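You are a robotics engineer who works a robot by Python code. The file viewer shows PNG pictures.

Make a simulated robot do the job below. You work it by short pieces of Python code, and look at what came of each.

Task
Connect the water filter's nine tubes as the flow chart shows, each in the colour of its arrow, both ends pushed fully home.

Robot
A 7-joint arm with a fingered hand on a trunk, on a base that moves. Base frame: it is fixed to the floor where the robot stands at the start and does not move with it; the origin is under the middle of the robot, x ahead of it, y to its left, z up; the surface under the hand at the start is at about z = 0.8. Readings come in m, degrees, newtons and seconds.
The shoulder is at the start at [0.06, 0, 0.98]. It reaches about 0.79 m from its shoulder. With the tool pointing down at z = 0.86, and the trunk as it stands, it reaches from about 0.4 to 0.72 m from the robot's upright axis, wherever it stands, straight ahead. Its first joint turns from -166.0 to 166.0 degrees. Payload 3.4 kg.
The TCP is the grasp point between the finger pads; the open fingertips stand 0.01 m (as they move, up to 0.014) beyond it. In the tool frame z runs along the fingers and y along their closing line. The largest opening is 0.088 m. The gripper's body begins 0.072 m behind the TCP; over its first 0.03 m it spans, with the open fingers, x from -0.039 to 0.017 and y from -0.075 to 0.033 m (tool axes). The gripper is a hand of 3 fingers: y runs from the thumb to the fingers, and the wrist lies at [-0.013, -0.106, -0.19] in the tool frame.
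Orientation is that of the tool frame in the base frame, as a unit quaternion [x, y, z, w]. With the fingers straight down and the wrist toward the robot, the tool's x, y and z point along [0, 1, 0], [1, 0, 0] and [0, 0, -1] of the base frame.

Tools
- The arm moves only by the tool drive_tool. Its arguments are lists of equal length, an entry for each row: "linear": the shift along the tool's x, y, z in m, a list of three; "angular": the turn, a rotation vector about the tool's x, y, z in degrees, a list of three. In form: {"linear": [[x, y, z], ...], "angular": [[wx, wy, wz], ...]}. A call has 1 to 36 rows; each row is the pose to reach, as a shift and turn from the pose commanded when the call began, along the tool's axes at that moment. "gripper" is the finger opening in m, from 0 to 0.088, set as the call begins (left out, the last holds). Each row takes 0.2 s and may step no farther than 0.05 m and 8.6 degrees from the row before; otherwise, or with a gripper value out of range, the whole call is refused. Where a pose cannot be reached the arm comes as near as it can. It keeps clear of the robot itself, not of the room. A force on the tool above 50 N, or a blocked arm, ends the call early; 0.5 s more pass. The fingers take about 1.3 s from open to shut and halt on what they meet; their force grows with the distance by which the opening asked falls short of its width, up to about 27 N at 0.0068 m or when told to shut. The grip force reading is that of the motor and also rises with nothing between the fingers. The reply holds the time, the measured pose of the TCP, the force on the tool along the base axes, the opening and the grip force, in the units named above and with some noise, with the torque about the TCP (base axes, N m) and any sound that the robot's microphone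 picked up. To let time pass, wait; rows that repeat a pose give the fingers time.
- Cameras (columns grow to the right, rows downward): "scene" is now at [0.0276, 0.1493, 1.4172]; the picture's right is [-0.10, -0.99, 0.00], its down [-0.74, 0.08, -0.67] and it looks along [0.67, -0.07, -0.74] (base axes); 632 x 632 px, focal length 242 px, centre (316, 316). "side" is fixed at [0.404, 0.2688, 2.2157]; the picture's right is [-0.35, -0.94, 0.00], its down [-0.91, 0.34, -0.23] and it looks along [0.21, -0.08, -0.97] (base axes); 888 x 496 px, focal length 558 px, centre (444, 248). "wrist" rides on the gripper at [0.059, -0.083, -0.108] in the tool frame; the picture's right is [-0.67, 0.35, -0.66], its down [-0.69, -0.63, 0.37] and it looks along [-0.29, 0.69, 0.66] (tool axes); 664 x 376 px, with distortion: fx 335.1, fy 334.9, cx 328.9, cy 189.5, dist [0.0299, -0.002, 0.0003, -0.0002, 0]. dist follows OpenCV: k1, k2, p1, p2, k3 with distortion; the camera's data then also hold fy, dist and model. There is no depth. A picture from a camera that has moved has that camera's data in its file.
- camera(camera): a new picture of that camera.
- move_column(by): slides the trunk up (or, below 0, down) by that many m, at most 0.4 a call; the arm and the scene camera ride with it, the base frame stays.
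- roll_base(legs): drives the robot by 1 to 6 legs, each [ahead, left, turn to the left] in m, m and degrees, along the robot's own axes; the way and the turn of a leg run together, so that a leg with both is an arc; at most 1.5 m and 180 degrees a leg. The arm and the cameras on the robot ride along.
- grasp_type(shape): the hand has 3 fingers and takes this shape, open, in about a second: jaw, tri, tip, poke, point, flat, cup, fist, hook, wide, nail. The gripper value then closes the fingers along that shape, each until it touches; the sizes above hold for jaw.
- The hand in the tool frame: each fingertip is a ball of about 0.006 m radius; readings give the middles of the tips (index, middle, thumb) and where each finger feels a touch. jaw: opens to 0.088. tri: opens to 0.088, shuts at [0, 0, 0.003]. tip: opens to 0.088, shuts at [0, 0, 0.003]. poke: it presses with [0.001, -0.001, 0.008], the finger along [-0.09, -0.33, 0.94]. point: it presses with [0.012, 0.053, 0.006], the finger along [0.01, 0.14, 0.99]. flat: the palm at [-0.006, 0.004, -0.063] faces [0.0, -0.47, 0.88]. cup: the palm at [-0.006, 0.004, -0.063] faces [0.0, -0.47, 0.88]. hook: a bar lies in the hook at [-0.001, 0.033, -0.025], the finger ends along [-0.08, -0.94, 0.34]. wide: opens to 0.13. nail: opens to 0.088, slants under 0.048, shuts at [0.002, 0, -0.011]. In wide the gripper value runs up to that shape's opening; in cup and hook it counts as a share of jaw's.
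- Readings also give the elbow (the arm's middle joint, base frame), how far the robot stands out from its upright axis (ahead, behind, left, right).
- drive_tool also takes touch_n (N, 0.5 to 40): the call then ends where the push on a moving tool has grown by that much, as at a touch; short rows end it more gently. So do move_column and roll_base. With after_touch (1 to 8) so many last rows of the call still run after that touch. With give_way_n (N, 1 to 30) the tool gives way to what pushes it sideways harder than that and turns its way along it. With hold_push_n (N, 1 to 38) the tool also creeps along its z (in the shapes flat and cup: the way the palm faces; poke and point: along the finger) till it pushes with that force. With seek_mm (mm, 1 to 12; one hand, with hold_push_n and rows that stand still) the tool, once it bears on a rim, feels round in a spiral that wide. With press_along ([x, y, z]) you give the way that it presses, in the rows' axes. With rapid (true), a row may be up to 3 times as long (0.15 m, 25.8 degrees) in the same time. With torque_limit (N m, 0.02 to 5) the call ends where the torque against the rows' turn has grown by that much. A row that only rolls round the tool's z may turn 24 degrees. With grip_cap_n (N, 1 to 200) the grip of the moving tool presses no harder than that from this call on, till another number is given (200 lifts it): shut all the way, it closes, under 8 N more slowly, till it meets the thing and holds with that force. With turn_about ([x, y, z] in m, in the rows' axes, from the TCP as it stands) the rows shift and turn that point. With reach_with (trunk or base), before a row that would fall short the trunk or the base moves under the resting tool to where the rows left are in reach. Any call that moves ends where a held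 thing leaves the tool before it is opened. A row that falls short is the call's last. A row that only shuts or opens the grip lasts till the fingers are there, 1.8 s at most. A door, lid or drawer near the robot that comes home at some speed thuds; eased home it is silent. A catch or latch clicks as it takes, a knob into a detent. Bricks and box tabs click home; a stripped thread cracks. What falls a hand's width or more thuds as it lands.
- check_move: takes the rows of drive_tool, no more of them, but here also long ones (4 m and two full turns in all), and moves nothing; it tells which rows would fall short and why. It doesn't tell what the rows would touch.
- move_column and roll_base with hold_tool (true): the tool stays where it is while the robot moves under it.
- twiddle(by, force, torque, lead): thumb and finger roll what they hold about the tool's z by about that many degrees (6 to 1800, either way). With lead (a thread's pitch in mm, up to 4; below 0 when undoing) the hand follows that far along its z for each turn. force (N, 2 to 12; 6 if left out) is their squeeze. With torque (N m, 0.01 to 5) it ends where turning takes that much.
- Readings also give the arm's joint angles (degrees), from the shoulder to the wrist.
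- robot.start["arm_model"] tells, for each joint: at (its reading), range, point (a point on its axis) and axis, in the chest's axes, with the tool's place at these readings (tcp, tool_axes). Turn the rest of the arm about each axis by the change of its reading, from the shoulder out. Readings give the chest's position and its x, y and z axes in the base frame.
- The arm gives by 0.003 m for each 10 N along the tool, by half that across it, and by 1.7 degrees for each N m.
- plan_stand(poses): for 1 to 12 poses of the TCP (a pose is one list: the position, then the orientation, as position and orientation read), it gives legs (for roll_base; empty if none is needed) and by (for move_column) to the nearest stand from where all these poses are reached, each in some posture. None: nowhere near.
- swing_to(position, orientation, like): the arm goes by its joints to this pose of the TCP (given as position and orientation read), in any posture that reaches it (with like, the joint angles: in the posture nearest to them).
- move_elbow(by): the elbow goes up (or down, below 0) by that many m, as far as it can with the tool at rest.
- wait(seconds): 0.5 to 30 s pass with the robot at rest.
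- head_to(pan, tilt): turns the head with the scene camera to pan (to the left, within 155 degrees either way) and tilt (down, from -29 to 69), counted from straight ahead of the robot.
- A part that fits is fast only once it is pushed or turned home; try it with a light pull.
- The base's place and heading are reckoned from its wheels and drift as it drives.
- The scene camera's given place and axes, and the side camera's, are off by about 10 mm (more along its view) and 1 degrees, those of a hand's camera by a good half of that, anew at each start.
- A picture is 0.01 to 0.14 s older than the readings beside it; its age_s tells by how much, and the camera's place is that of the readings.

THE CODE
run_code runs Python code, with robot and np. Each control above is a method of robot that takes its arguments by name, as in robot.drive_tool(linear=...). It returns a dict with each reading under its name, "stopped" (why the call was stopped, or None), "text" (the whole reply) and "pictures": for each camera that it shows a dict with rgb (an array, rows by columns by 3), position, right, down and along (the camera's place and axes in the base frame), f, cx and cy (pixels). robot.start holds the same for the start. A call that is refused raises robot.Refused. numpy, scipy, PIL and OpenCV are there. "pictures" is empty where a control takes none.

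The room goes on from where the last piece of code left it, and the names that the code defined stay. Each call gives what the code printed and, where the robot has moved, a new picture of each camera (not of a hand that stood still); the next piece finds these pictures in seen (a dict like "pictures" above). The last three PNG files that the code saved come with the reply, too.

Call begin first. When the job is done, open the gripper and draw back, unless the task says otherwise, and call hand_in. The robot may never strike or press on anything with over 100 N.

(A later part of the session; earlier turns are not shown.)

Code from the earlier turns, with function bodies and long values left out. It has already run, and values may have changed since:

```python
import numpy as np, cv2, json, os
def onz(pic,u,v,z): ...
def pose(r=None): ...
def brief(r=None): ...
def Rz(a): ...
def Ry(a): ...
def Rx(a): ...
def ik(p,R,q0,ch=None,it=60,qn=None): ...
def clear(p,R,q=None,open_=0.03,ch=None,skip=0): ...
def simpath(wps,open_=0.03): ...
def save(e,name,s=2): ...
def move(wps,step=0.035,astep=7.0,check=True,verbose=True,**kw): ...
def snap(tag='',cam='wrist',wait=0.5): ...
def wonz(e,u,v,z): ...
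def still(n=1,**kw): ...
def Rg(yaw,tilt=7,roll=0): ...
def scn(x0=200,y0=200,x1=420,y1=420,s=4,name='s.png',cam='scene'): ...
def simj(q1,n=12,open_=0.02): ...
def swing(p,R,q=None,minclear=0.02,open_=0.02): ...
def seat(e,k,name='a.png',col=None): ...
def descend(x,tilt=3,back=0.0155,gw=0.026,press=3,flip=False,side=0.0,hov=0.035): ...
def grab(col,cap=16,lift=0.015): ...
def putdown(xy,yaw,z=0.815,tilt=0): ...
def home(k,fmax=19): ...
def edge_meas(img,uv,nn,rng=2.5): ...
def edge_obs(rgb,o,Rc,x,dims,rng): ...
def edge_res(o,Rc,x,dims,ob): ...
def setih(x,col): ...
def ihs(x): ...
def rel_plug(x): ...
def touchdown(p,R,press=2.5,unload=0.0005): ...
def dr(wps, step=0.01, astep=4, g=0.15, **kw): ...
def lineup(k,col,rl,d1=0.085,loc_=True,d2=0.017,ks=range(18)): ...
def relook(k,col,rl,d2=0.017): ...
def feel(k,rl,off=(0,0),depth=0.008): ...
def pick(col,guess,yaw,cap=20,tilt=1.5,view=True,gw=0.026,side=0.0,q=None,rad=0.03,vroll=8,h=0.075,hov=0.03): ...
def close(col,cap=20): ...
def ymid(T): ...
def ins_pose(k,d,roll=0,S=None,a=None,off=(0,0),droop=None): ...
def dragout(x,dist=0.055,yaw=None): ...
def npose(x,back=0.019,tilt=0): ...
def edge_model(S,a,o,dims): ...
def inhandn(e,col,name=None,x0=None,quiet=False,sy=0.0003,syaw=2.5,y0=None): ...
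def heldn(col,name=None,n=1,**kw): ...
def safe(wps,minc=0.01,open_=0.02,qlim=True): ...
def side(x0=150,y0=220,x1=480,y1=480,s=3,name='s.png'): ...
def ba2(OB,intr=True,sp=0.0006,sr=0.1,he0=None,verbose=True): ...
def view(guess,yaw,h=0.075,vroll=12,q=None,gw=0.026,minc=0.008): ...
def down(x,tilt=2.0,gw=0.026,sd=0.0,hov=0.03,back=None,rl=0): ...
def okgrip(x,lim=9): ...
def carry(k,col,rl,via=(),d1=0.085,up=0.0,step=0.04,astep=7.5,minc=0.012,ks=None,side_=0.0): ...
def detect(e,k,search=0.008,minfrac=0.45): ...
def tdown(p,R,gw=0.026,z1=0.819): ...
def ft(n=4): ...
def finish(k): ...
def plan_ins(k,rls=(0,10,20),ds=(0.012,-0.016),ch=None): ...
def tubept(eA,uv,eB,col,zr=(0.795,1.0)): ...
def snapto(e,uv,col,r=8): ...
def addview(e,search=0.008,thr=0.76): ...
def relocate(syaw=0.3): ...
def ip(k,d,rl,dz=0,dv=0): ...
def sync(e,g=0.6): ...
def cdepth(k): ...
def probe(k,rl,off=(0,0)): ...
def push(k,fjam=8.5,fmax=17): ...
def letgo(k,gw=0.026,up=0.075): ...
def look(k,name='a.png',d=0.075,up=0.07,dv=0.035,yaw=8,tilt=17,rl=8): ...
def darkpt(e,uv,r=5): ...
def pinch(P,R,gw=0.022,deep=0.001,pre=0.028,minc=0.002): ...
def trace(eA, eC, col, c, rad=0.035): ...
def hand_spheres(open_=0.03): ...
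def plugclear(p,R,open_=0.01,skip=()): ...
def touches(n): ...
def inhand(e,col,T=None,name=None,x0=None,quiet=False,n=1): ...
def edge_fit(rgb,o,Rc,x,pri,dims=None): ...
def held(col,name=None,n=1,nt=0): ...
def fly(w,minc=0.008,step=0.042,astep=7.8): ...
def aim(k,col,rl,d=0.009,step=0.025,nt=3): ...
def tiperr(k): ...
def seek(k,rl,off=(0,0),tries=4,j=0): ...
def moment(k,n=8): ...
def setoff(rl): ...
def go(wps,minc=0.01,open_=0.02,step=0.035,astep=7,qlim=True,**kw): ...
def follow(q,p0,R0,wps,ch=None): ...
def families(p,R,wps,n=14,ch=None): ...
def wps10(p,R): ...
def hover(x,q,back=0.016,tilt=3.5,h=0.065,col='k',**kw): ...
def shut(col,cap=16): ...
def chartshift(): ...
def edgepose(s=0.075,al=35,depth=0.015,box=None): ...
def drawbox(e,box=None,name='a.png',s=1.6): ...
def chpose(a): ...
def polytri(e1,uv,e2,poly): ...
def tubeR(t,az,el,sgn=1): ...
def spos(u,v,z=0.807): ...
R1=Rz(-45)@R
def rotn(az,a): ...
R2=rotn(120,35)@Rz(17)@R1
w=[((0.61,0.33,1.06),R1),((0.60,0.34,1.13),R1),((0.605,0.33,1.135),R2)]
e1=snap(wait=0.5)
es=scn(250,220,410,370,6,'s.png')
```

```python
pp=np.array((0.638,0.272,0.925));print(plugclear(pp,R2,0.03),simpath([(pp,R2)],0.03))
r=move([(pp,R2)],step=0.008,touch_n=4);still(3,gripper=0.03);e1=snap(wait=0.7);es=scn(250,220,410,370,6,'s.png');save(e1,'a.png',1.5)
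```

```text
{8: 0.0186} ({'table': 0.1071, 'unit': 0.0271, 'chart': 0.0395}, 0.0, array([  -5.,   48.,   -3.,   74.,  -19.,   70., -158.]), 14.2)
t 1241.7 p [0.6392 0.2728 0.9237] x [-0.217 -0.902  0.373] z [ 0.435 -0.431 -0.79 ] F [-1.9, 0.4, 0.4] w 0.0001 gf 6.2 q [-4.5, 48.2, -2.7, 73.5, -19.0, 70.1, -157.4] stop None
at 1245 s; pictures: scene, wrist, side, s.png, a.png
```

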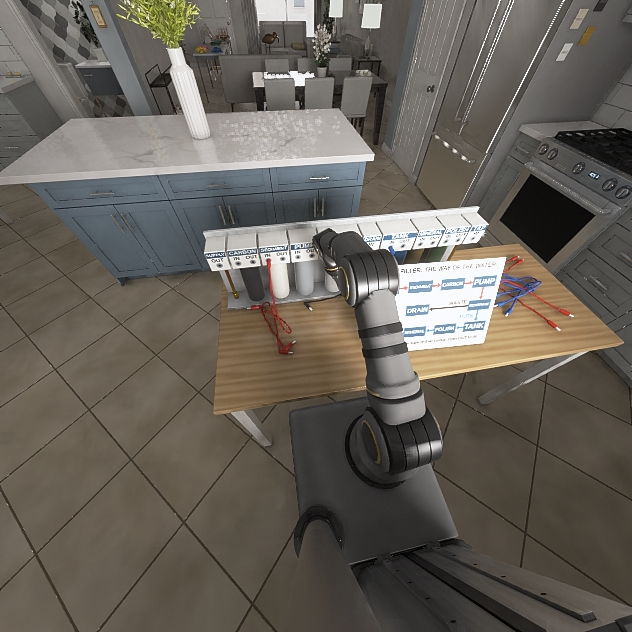

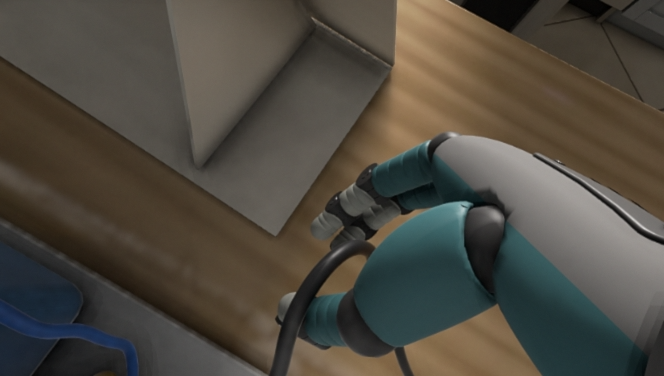

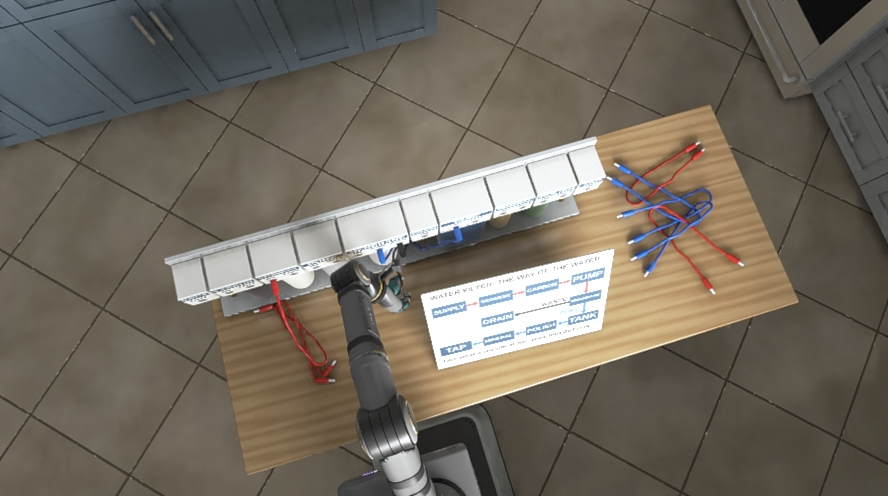

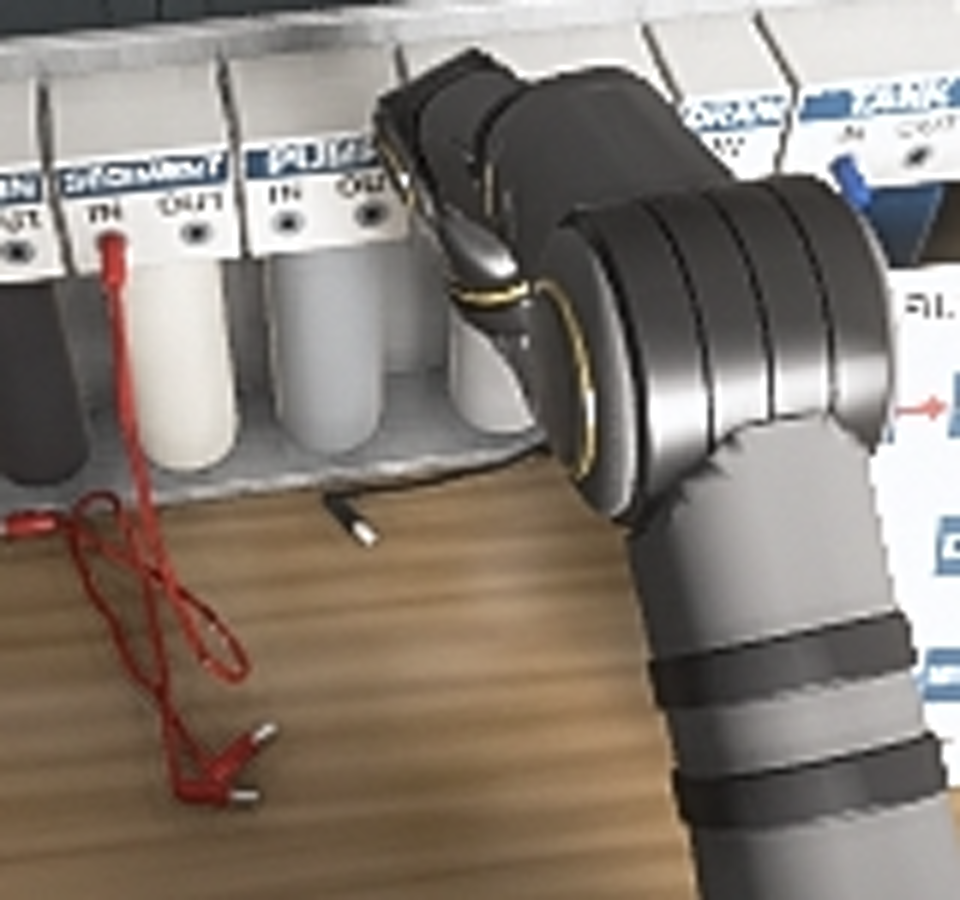

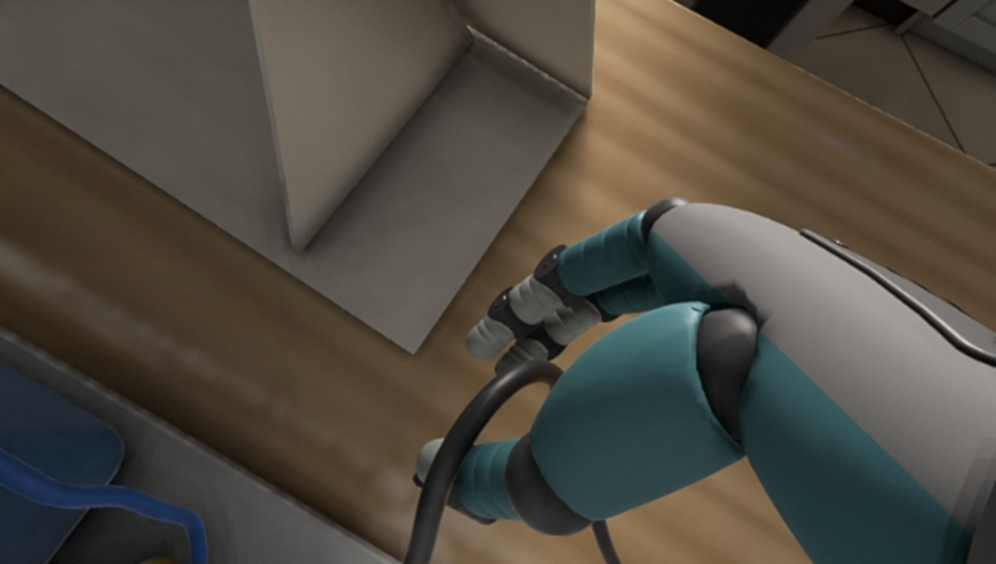

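```python
p1,_=pose();r=move([(p1-R2[:,2]*0.05,R2)],step=0.008,touch_n=4);e1=snap(wait=0.7);save(e1,'a.png',1.5)
es=scn(250,220,410,370,6,'s.png')
```

```text
t 1247.2 p [0.6173 0.2906 0.9645] x [-0.208 -0.904  0.373] z [ 0.441 -0.427 -0.789] F [0.3, 0.3, -0.2] w 0.0289 gf 0.0 q [-6.6, 39.1, -2.0, 81.1, -19.3, 72.1, -155.9] stop None
at 1248 s; pictures: scene, wrist, side, a.png, s.png
```

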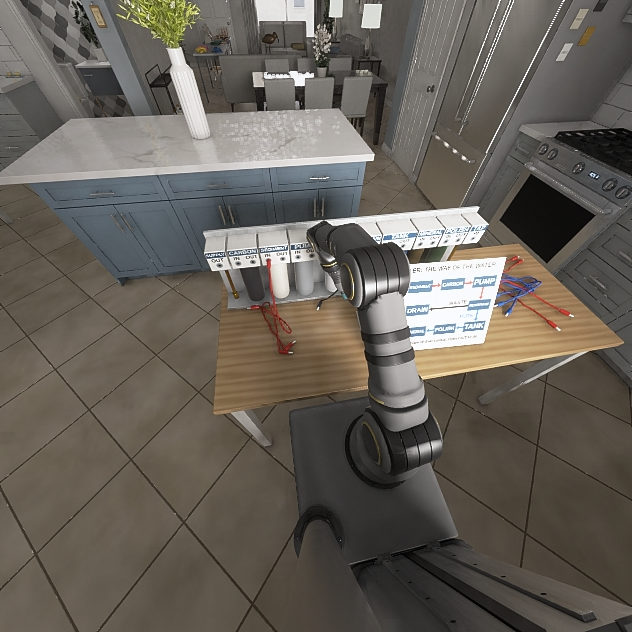

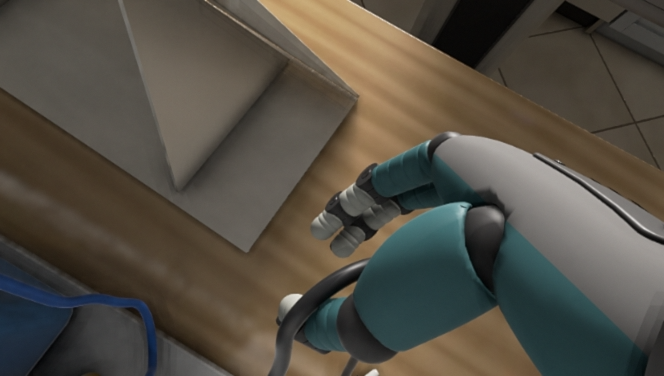

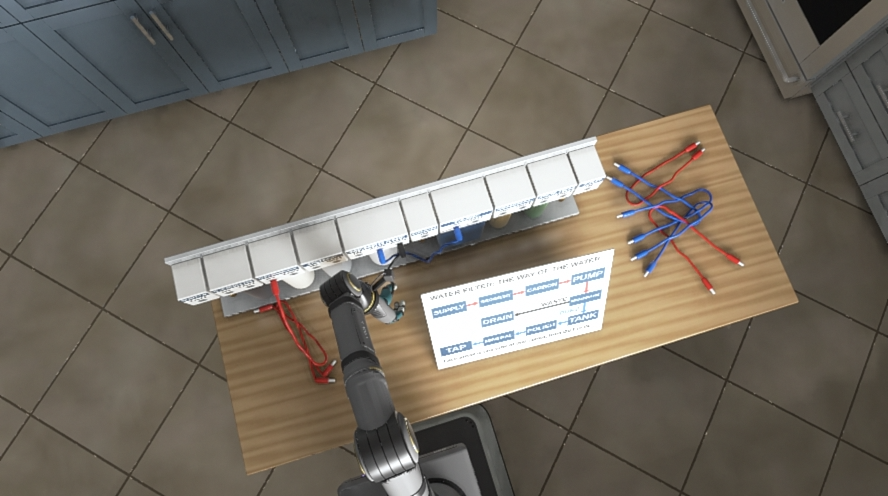

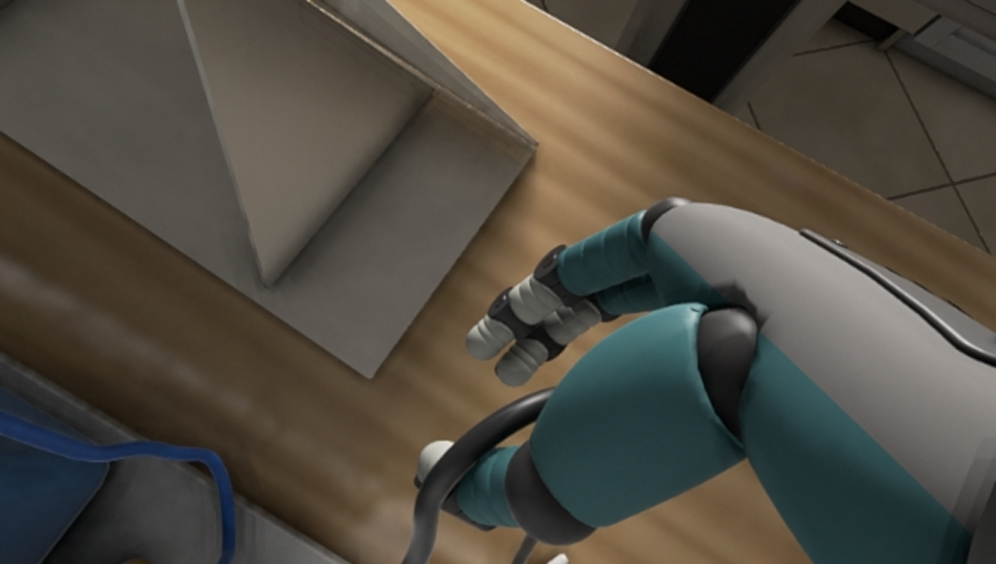

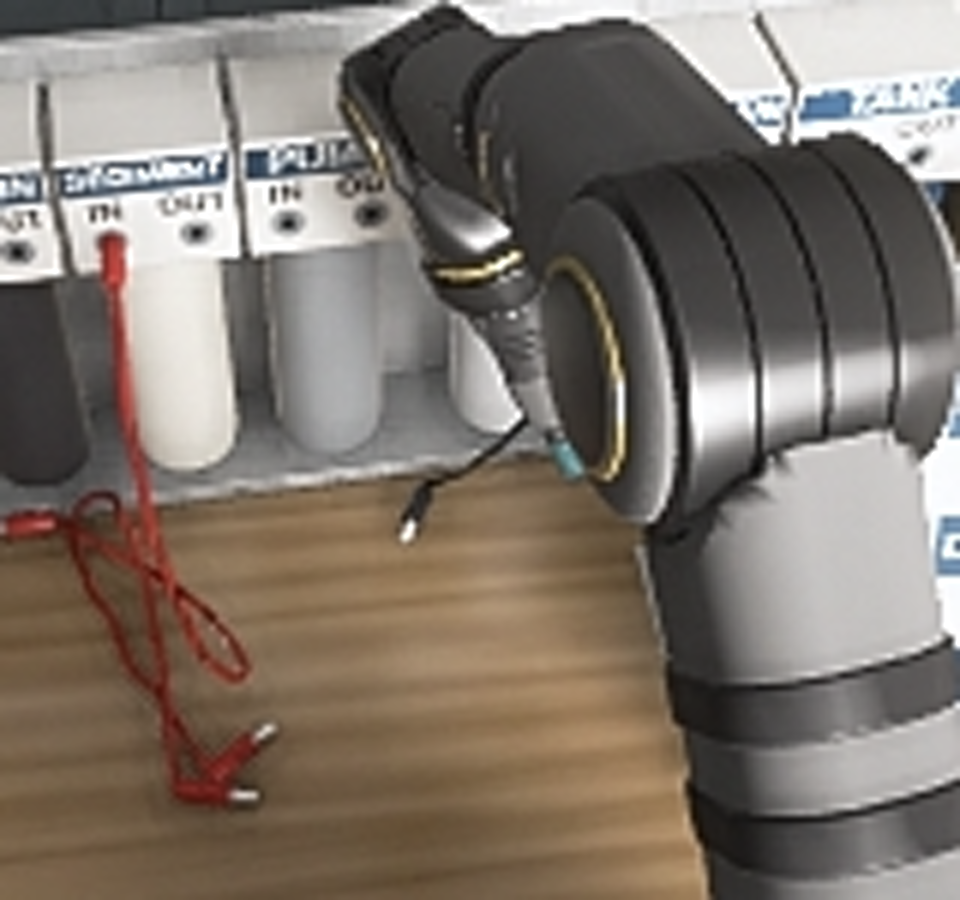

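```python
p1,_=pose();print(plugclear(p1,R2,0.08),clear(p1,R2,None,0.08))
still(4,gripper=0.08);e1=snap(wait=1.0);save(e1,'a.png',1.5)
es=scn(250,220,410,370,6,'s.png')
```

```text
{8: 0.0164} {'table': 0.1343, 'unit': 0.0516, 'chart': 0.0445}
at 1253 s; pictures: scene, wrist, side, a.png, s.png
```

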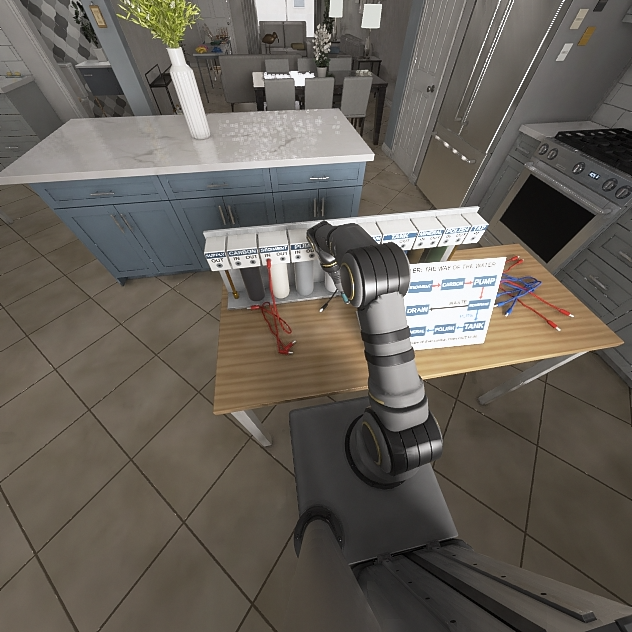

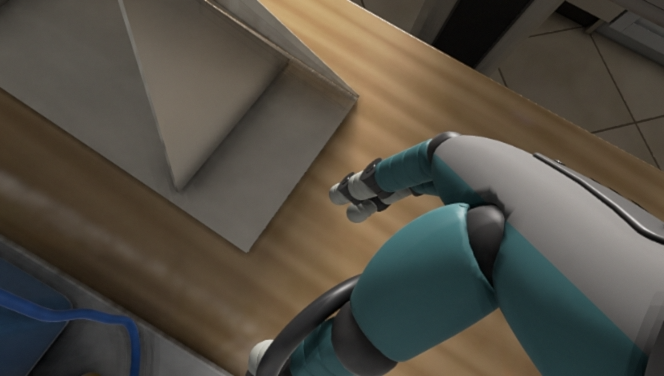

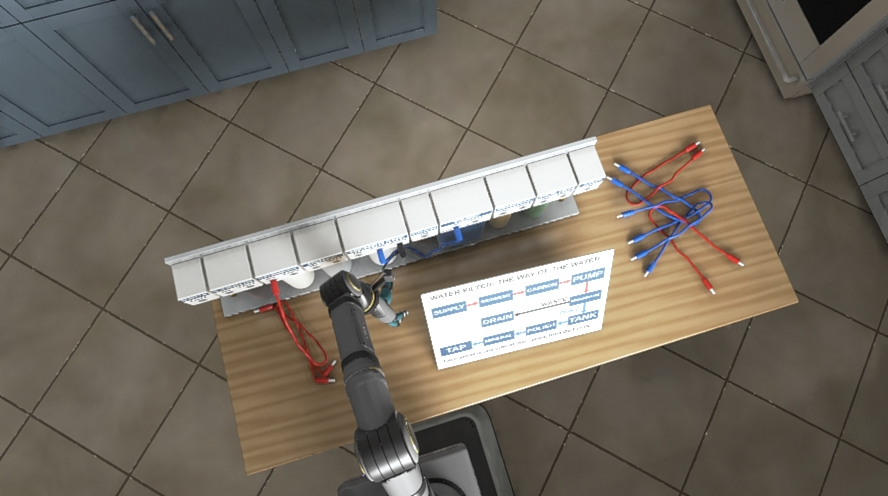

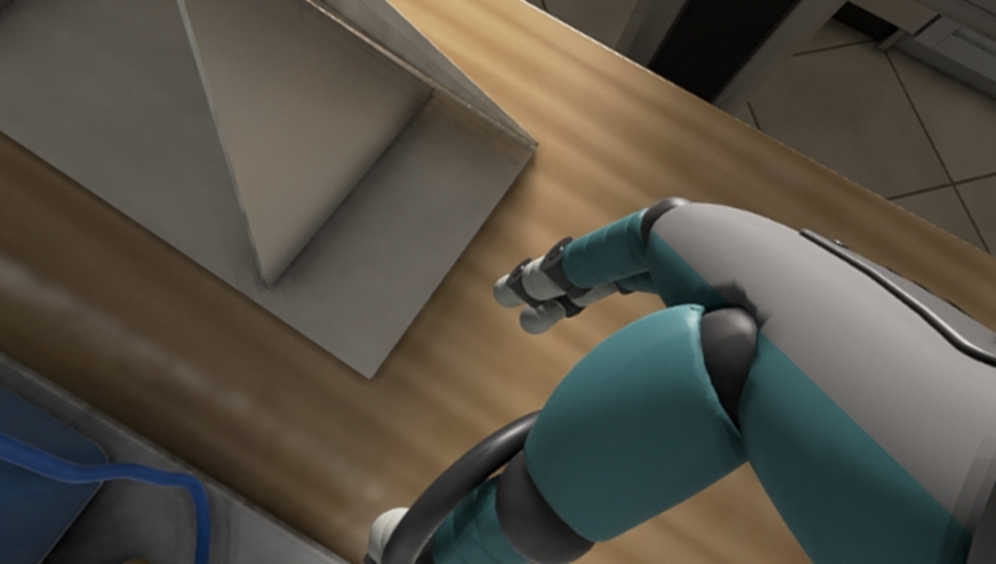

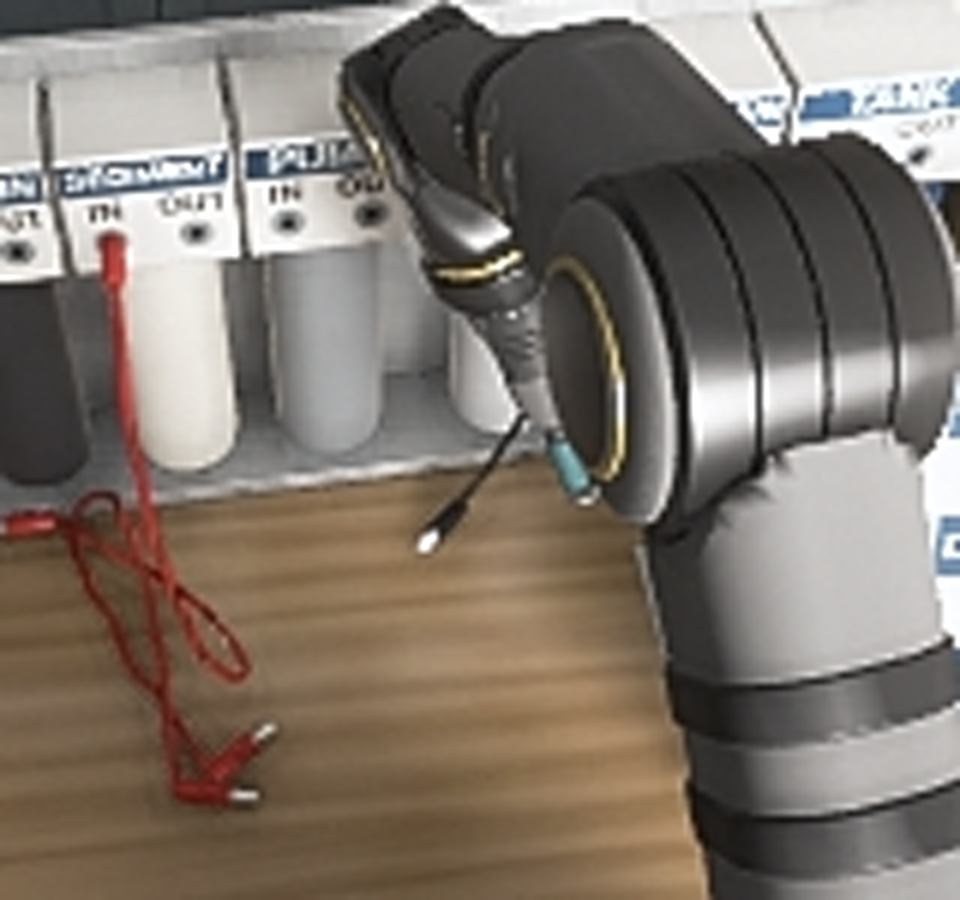

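```python
p1,_=pose()
for a,yw in((-30,0),(-30,-15),(-35,-25)):
    R3=Rz(yw)@R2@Ry(a);print(a,yw,R3[2].round(2),simpath([(p1+[0,0.005,-0.005],R3)],0.08),plugclear(p1+[0,0.005,-0.005],R3,0.08))
```

```text
-30 0 [-0.07 -0.49 -0.87] ({'table': 0.132, 'unit': 0.0516, 'chart': 0.027}, 0.0002, array([  41.,   48.,   53.,   83.,  -34.,   76., -170.]), 2.0) {8: 0.0189}
-30 -15 [-0.07 -0.49 -0.87] ({'table': 0.132, 'unit': 0.0518, 'chart': 0.0181}, 0.0, array([  22.,   38.,   22.,   83.,   -8.,   69., -170.]), 2.0) {8: 0.0218}
-35 -25 [-0.15 -0.49 -0.86] ({'table': 0.1317, 'unit': 0.052, 'chart': 0.006}, 0.0001, array([  19.,   36.,   15.,   85.,    1.,   66., -170.]), 2.0) {8: 0.0271, 9: 0.0295}
at 1253 s; pictures: none, as the robot has not moved
```

```python
best=None
for a,yw,rx in((-22,-25,0),(-25,-35,0),(-22,-25,-12),(-22,-25,12),(-28,-40,12)):
    R3=Rz(yw)@R2@Ry(a)@Rx(rx);pp=p1+[0.005,0.025,-0.02];print(a,yw,rx,R3[2].round(2),simpath([(pp,R3)],0.06),plugclear(pp,R3,0.06))
```

```text
-22 -25 0 [ 0.05 -0.49 -0.87] ({'table': 0.1218, 'unit': 0.0541, 'chart': 0.0136}, 0.0, array([   3.,   40.,    3.,   80.,   -1.,   69., -156.]), 15.9) {}
-25 -35 0 [ 0.   -0.49 -0.87] ({'table': 0.1222, 'unit': 0.0544, 'chart': 0.0039}, 0.0, array([   4.,   39.,    3.,   80.,    2.,   67., -150.]), 16.8) {}
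-22 -25 -12 [ 0.05 -0.29 -0.95] ({'table': 0.1285, 'unit': 0.0261, 'chart': 0.0269}, 0.0, array([   5.,   51.,    4.,   62.,    2.,   86., -158.]), 13.7) {8: 0.0218}
-22 -25 12 [ 0.05 -0.66 -0.75] ({'table': 0.116, 'unit': 0.0604, 'chart': 0.014}, 0.0, array([  -1.,   32.,    1.,   94.,   -6.,   52., -151.]), 17.3) {}
-28 -40 12 [-0.04 -0.66 -0.75] ({'table': 0.1163, 'unit': 0.0606, 'chart': 0.0124}, 0.0, array([   0.,   31.,    1.,   95.,   -1.,   49., -143.]), 18.5) {}
at 1253 s; pictures: none, as the robot has not moved
```

```python
R3=Rz(-25)@R2@Ry(-24)@Rx(-8);pp=p1+[0.005,0.025,-0.02];print(simpath([(pp,R3)],0.06))
r=move([(pp,R3)],step=0.005,astep=3,touch_n=4,gripper=0.055);e1=snap(wait=1.0);save(e1,'a.png',1.5)
es=scn(250,220,410,370,6,'s.png')
```

```text
({'table': 0.1265, 'unit': 0.0375, 'chart': 0.0192}, 0.0, array([   5.,   46.,    4.,   70.,    2.,   80., -159.]), 12.7)
t 1259.3 p [0.623  0.3183 0.943 ] x [-0.441 -0.897  0.017] z [ 0.314 -0.172 -0.934] F [-0.2, 0.3, -0.4] w 0.0575 gf 0.0 q [5.4, 46.4, 5.0, 69.2, 1.3, 79.7, -158.5] stop None
at 1260 s; pictures: scene, wrist, side, a.png, s.png
```

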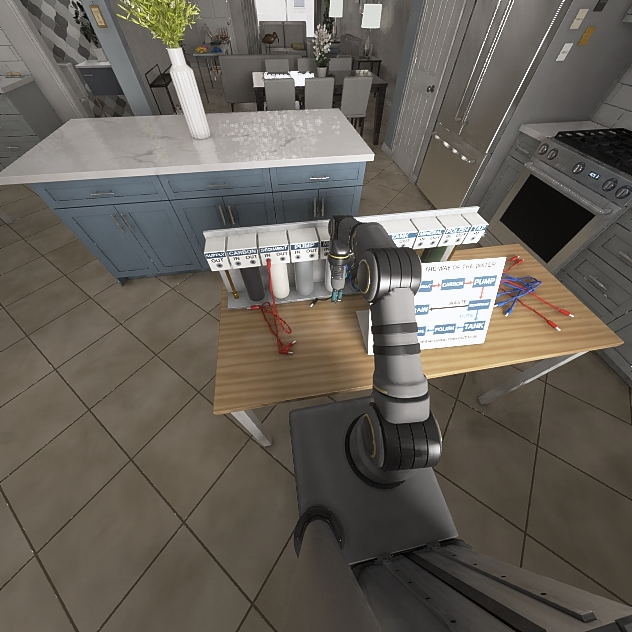

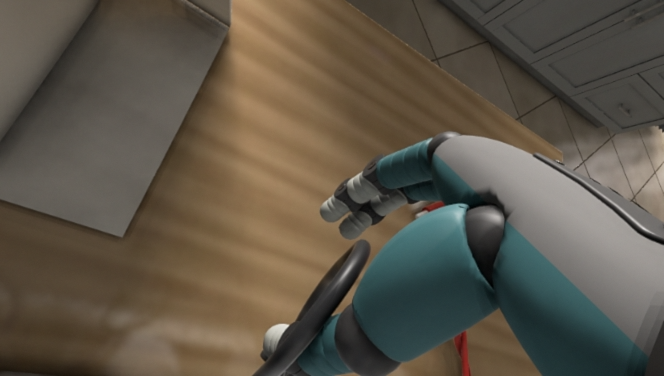

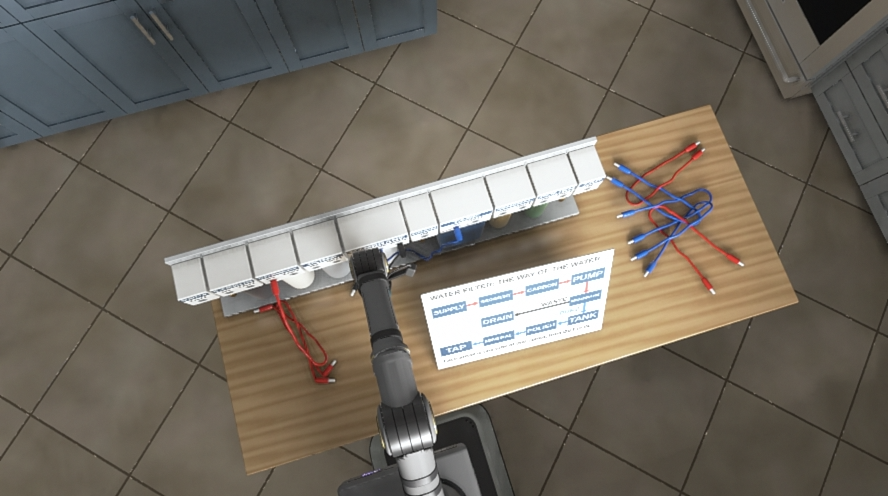

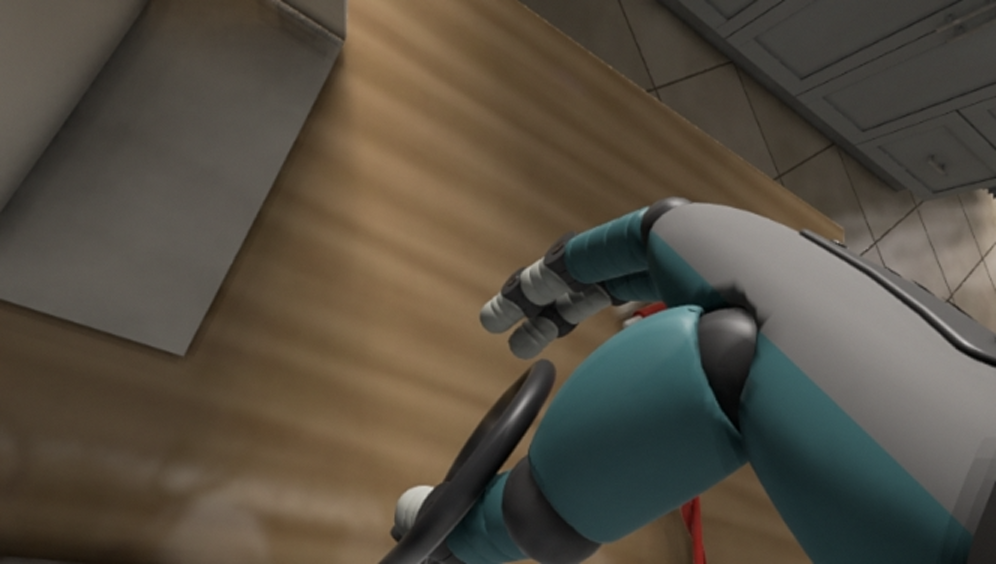

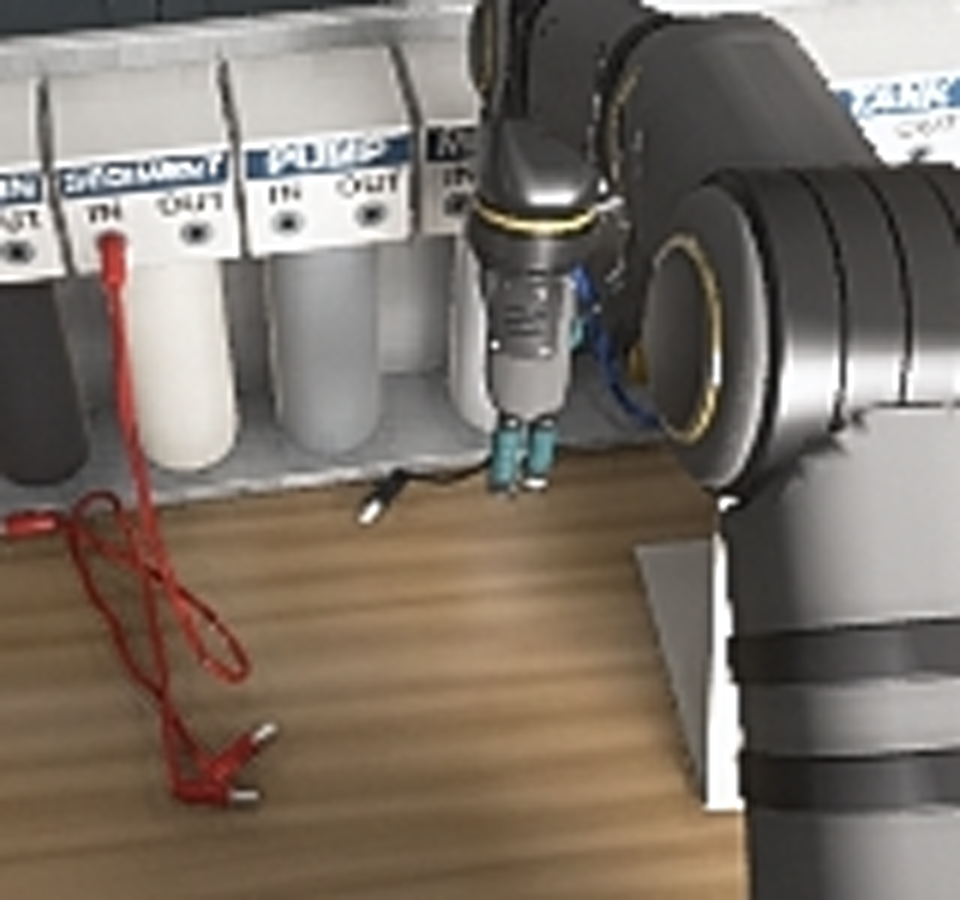

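```python
p1,_=pose();r=move([(p1+[-0.005,0.015,0.04],R3),(p1+[-0.02,0.05,0.09],R3)],step=0.008,touch_n=4);e1=snap(wait=1.0);save(e1,'a.png',1.5)
es=scn(250,220,410,370,6,'s.png')
```

```text
t 1265.4 p [0.6005 0.3687 1.034 ] x [-0.435 -0.9    0.017] z [ 0.316 -0.17  -0.933] F [0.9, 0.4, -0.3] w 0.055 gf 0.0 q [0.1, 34.5, 5.2, 71.7, 3.4, 88.5, -153.0] stop None
at 1268 s; pictures: scene, wrist, side, a.png, s.png
```

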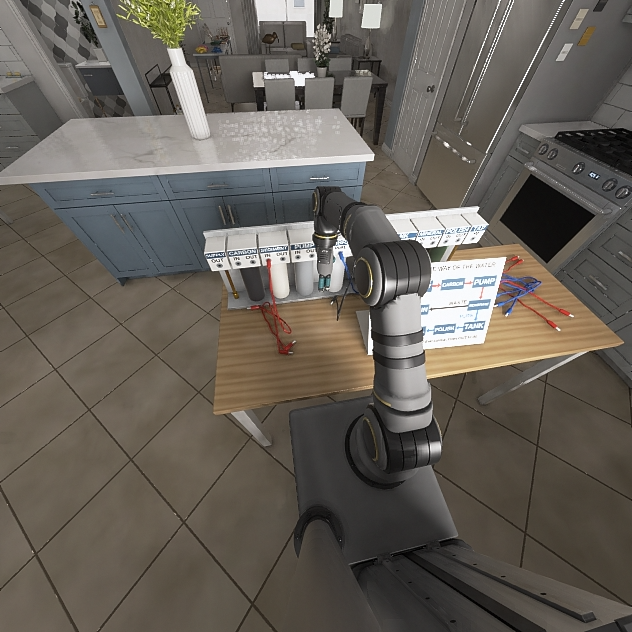

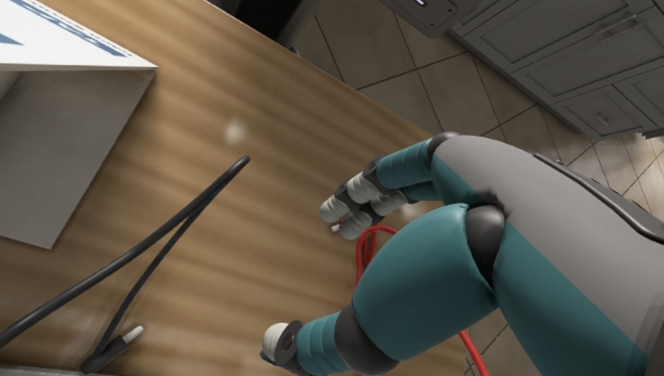

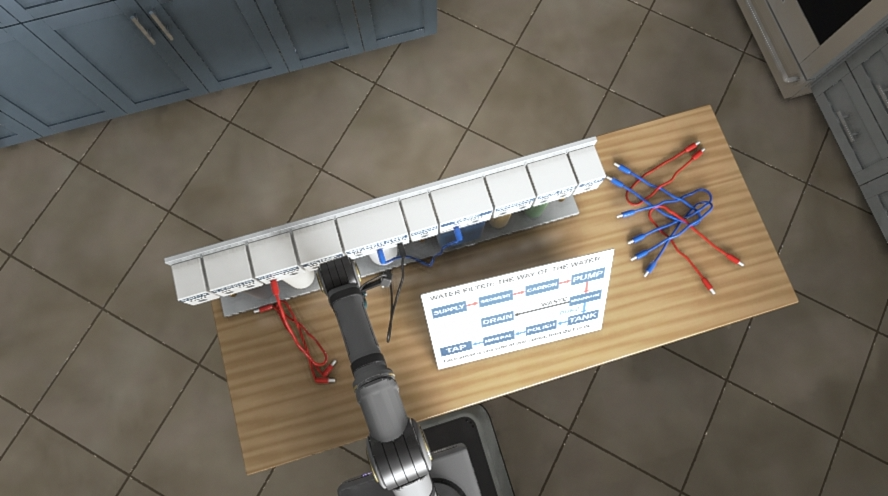

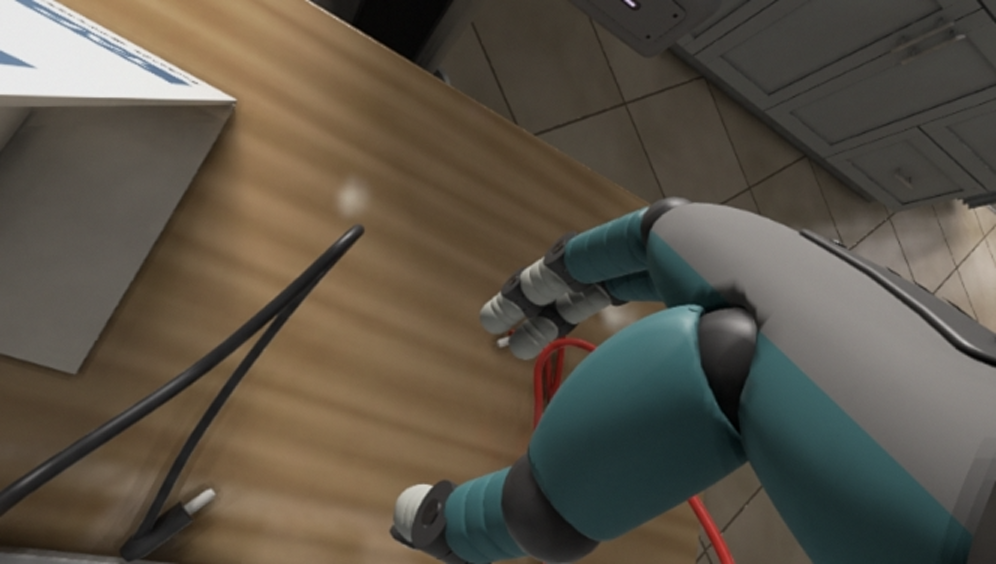

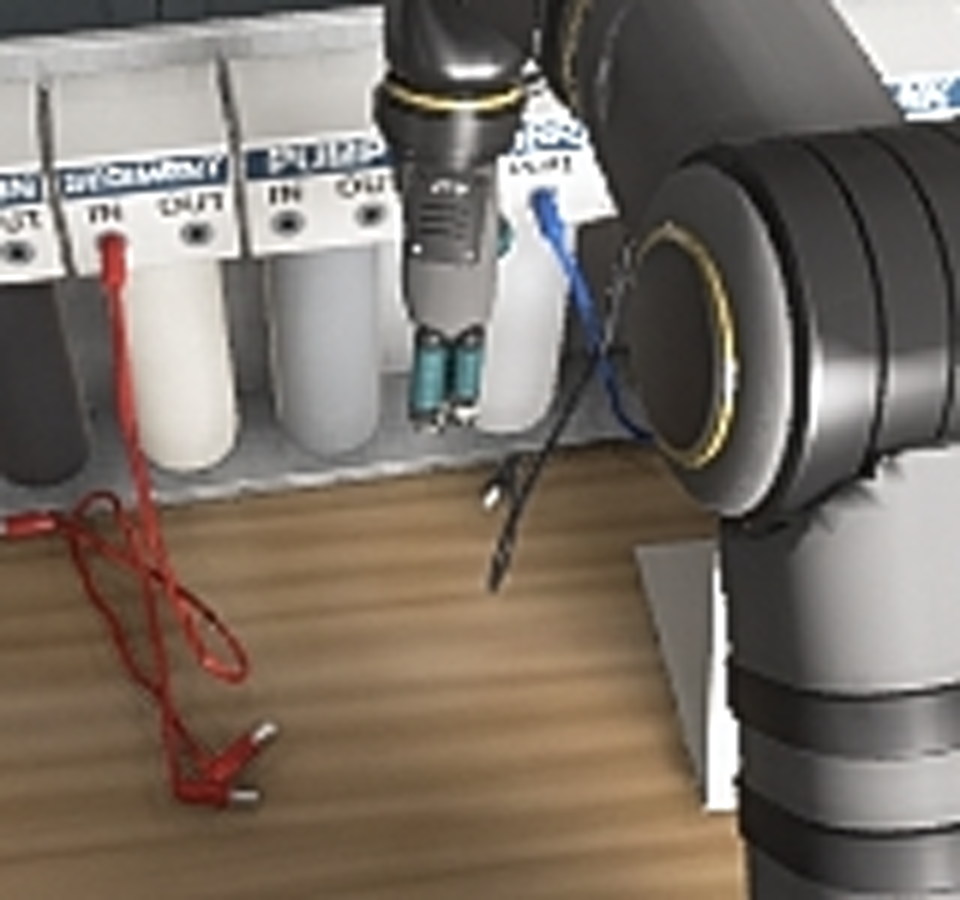

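```python
eA=e1
Pp=np.array([0.645,0.315,0.835]);Rp=Rg(0,15,0)
W=[(Pp,Rp),(Pp+[-0.005,0.02,0.05],Rg(5,10,5)),((0.63,0.40,0.89),Rg(50,3,18)),((0.62,0.43,0.89),Rg(100,0,24)),((0.645,0.355,0.82),Rg(100,0,24))]
pv=Pp+[-0.03,0.03,0.065]
qs=families(pv,Rp,W)
for q in qs[:3]: print(simj(q,20,0.03)[0])
for w in W: print(clear(np.array(w[0]),w[1],None,0.02),plugclear(np.array(w[0]),w[1],0.02))
```

```text
2.0 [-62.  58. -60. 103.  12.  37. 102.] -> [ -1.  54.  -1.  81.   7.  32. -19.] minq6 30 step 5
2.4 [-42.  41. -32. 103. -30.  40. 132.] -> [ 15.  56.  22.  81. -25.  34.   2.] minq6 32 step 6
2.4 [-21.  37.  -7. 103. -51.  48. 145.] -> [ 24.  60.  34.  81. -42.  38.  12.] minq6 36 step 6
2.7 [-67.  66. -69. 103.  30.  40.  90.] -> [-10.  55. -15.  81.  26.  34. -30.] minq6 33 step 5
{'table': 0.0545, 'unit': 0.0551, 'chart': 0.0695}
{'table': 0.0923, 'unit': 0.0581, 'chart': 0.0695}
{'table': 0.0928, 'unit': 0.0581, 'chart': 0.0632}
{'table': 0.0278, 'unit': 0.0265, 'chart': 0.0763} {}
{'table': 0.0771, 'unit': 0.028, 'chart': 0.0686} {}
{'table': 0.0798, 'unit': 0.0442, 'chart': 0.1108} {}
{'table': 0.0788, 'unit': 0.0326, 'chart': 0.1171} {}
{'table': 0.0088, 'unit': 0.0034, 'chart': 0.0462} {8: 0.0055}
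at 1268 s; pictures: none, as the robot has not moved
```

```python
ph=np.array([0.585,0.41,1.02]);qh=ik(ph,Rp,qs[1])[0];swing(ph,Rp,qh,minclear=0.03,open_=0.05)
go((pv,Rp),gripper=0.022);eB=snap();save(eB,'a.png',1.6);brief()
```

```text
t 1273.1 p [0.5835 0.4101 1.0203] x [0.966 0.003 0.26 ] z [ 0.26  -0.004 -0.966] F [-0.1, 0.2, 0.9] w 0.0549 gf 0.0 q [-54.4, 23.4, -34.7, 103.0, -30.7, 61.2, 129.9] stop None
t 1275.3 p [0.6157 0.3465 0.8998] x [ 0.966 -0.001  0.26 ] z [ 0.26   0.004 -0.966] F [-0.5, 0.5, -0.7] w 0.0237 gf 0.2 q [-42.4, 42.1, -33.5, 102.9, -28.0, 39.8, 130.8] stop None
at 1275 s; pictures: scene, wrist, side, a.png
```

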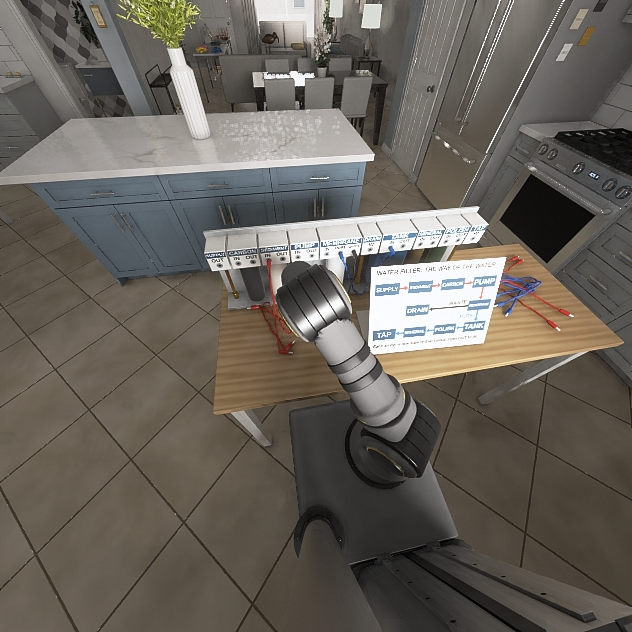

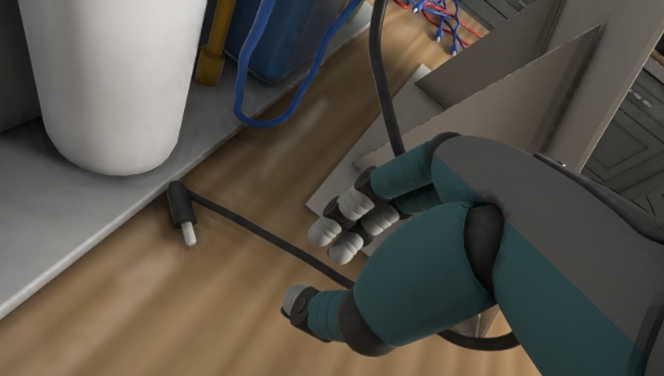

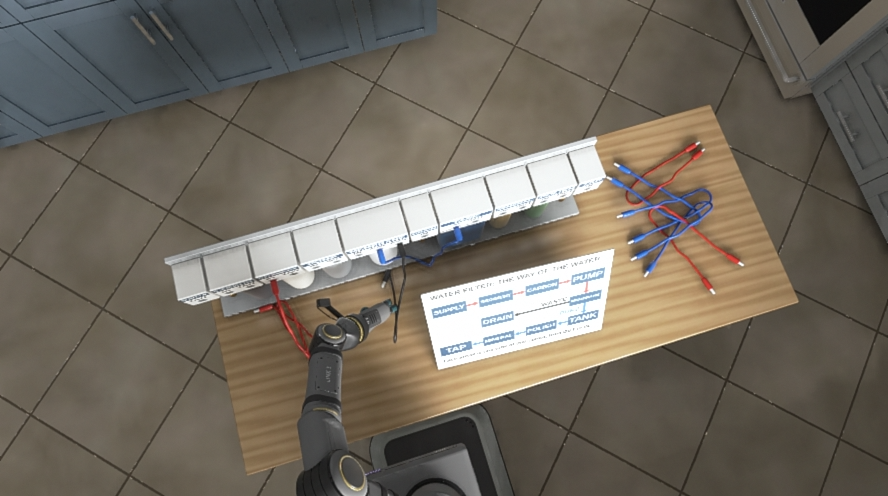

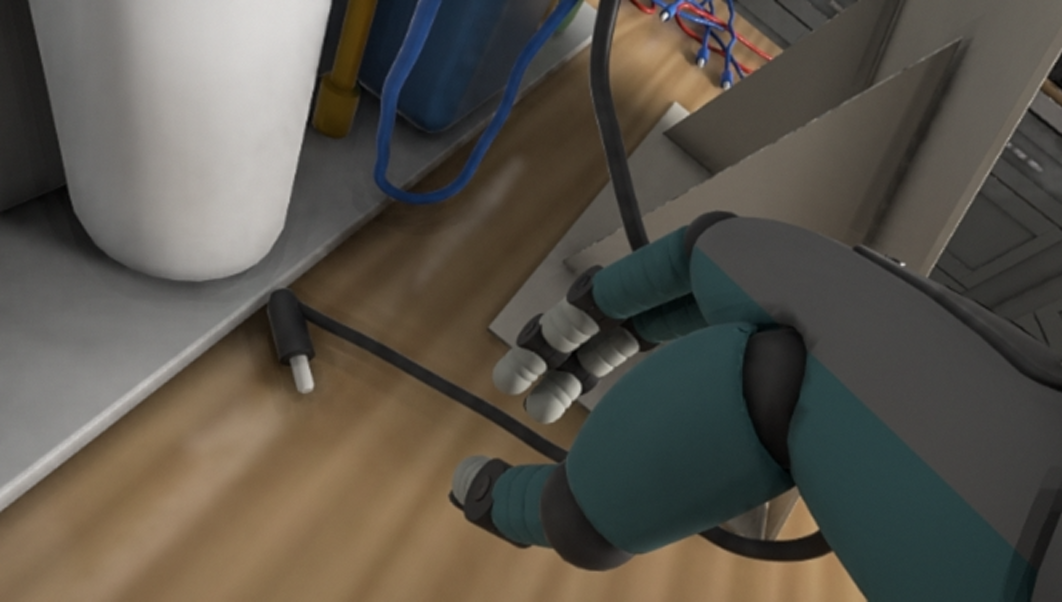

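```python
lo=np.array([(130,550),(150,522),(170,483),(195,438),(222,398),(255,352),(290,305),(330,262)])/1.5
for uv in [(310,314),(360,340),(410,368),(460,395),(510,425),(555,453)]: print(uv,polytri(eB,np.array(uv)/1.6,eA,lo))
print(wonz(eB,304/1.6,390/1.6,0.807),wonz(eB,282/1.6,295/1.6,0.807))
```

```text
(310, 314) (array([0.6966, 0.2973, 0.8131]), np.float64(0.0))
(360, 340) (array([0.672 , 0.3004, 0.8224]), np.float64(0.3))
(410, 368) (array([0.6481, 0.3038, 0.8309]), np.float64(0.2))
(460, 395) (array([0.626 , 0.3088, 0.8424]), np.float64(0.1))
(510, 425) (array([0.6052, 0.3143, 0.8525]), np.float64(0.3))
(555, 453) (array([0.5878, 0.3191, 0.861 ]), np.float64(0.1))
[0.6781 0.3244 0.807 ] [0.7125 0.2933 0.807 ]
at 1275 s; pictures: none, as the robot has not moved
```

```python
Pp=np.array([0.638,0.3062,0.8362]);Rp=Rg(-2,-2,0);print(clear(Pp,Rp,None,0.02))
pinch(Pp,Rp,gw=0.022,deep=0.002)
```

```text
{'table': 0.031, 'unit': -0.0048, 'chart': 0.084}
UNSAFE ({'table': 0.029, 'unit': -0.0057, 'chart': 0.0659}, 0.0, array([-24.,  60., -23.,  77., -20.,  55., 112.]), 48.7)
Traceback (most recent call last):
  File "code226", line 2, in <module>
    pinch(Pp,Rp,gw=0.022,deep=0.002)
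    ~~~~~^^^^^^^^^^^^^^^^^^^^^^^^^^^
  File "code154", line 3, in pinch
    go([(p-R[:,2]*pre,R),(p,R)],minc=minc,open_=gw,step=0.012,gripper=gw);e=snap();z1=zoom(e)
    ~~^^^^^^^^^^^^^^^^^^^^^^^^^^^^^^^^^^^^^^^^^^^^^^^^^^^^^^^^^^^^^^^^^^^
  File "code177", line 2, in go
    safe(wps,minc,open_,qlim);r=move(wps,step=step,astep=astep,verbose=False,**kw);assert not r['stopped'],r['stopped'];return r
    ~~~~^^^^^^^^^^^^^^^^^^^^^
  File "code100", line 5, in safe
    assert ok
           ^^
AssertionError
at 1275 s; pictures: none, as the robot has not moved
```

```python
Rp=Rg(0,3,0);print(clear(Pp,Rp,None,0.02))
pinch(Pp,Rp,gw=0.022,deep=0.002)
```

```text
{'table': 0.0307, 'unit': 0.008, 'chart': 0.0781}
w 0.0002 gf 7.8 tips [[0.0059, 0.0043, 0.0044], [-0.009, 0.0004, 0.0047], [-0.0002, -0.0112, 0.0034]] touch None stop None snd []
at 1282 s; pictures: scene, wrist, side, a.png
```

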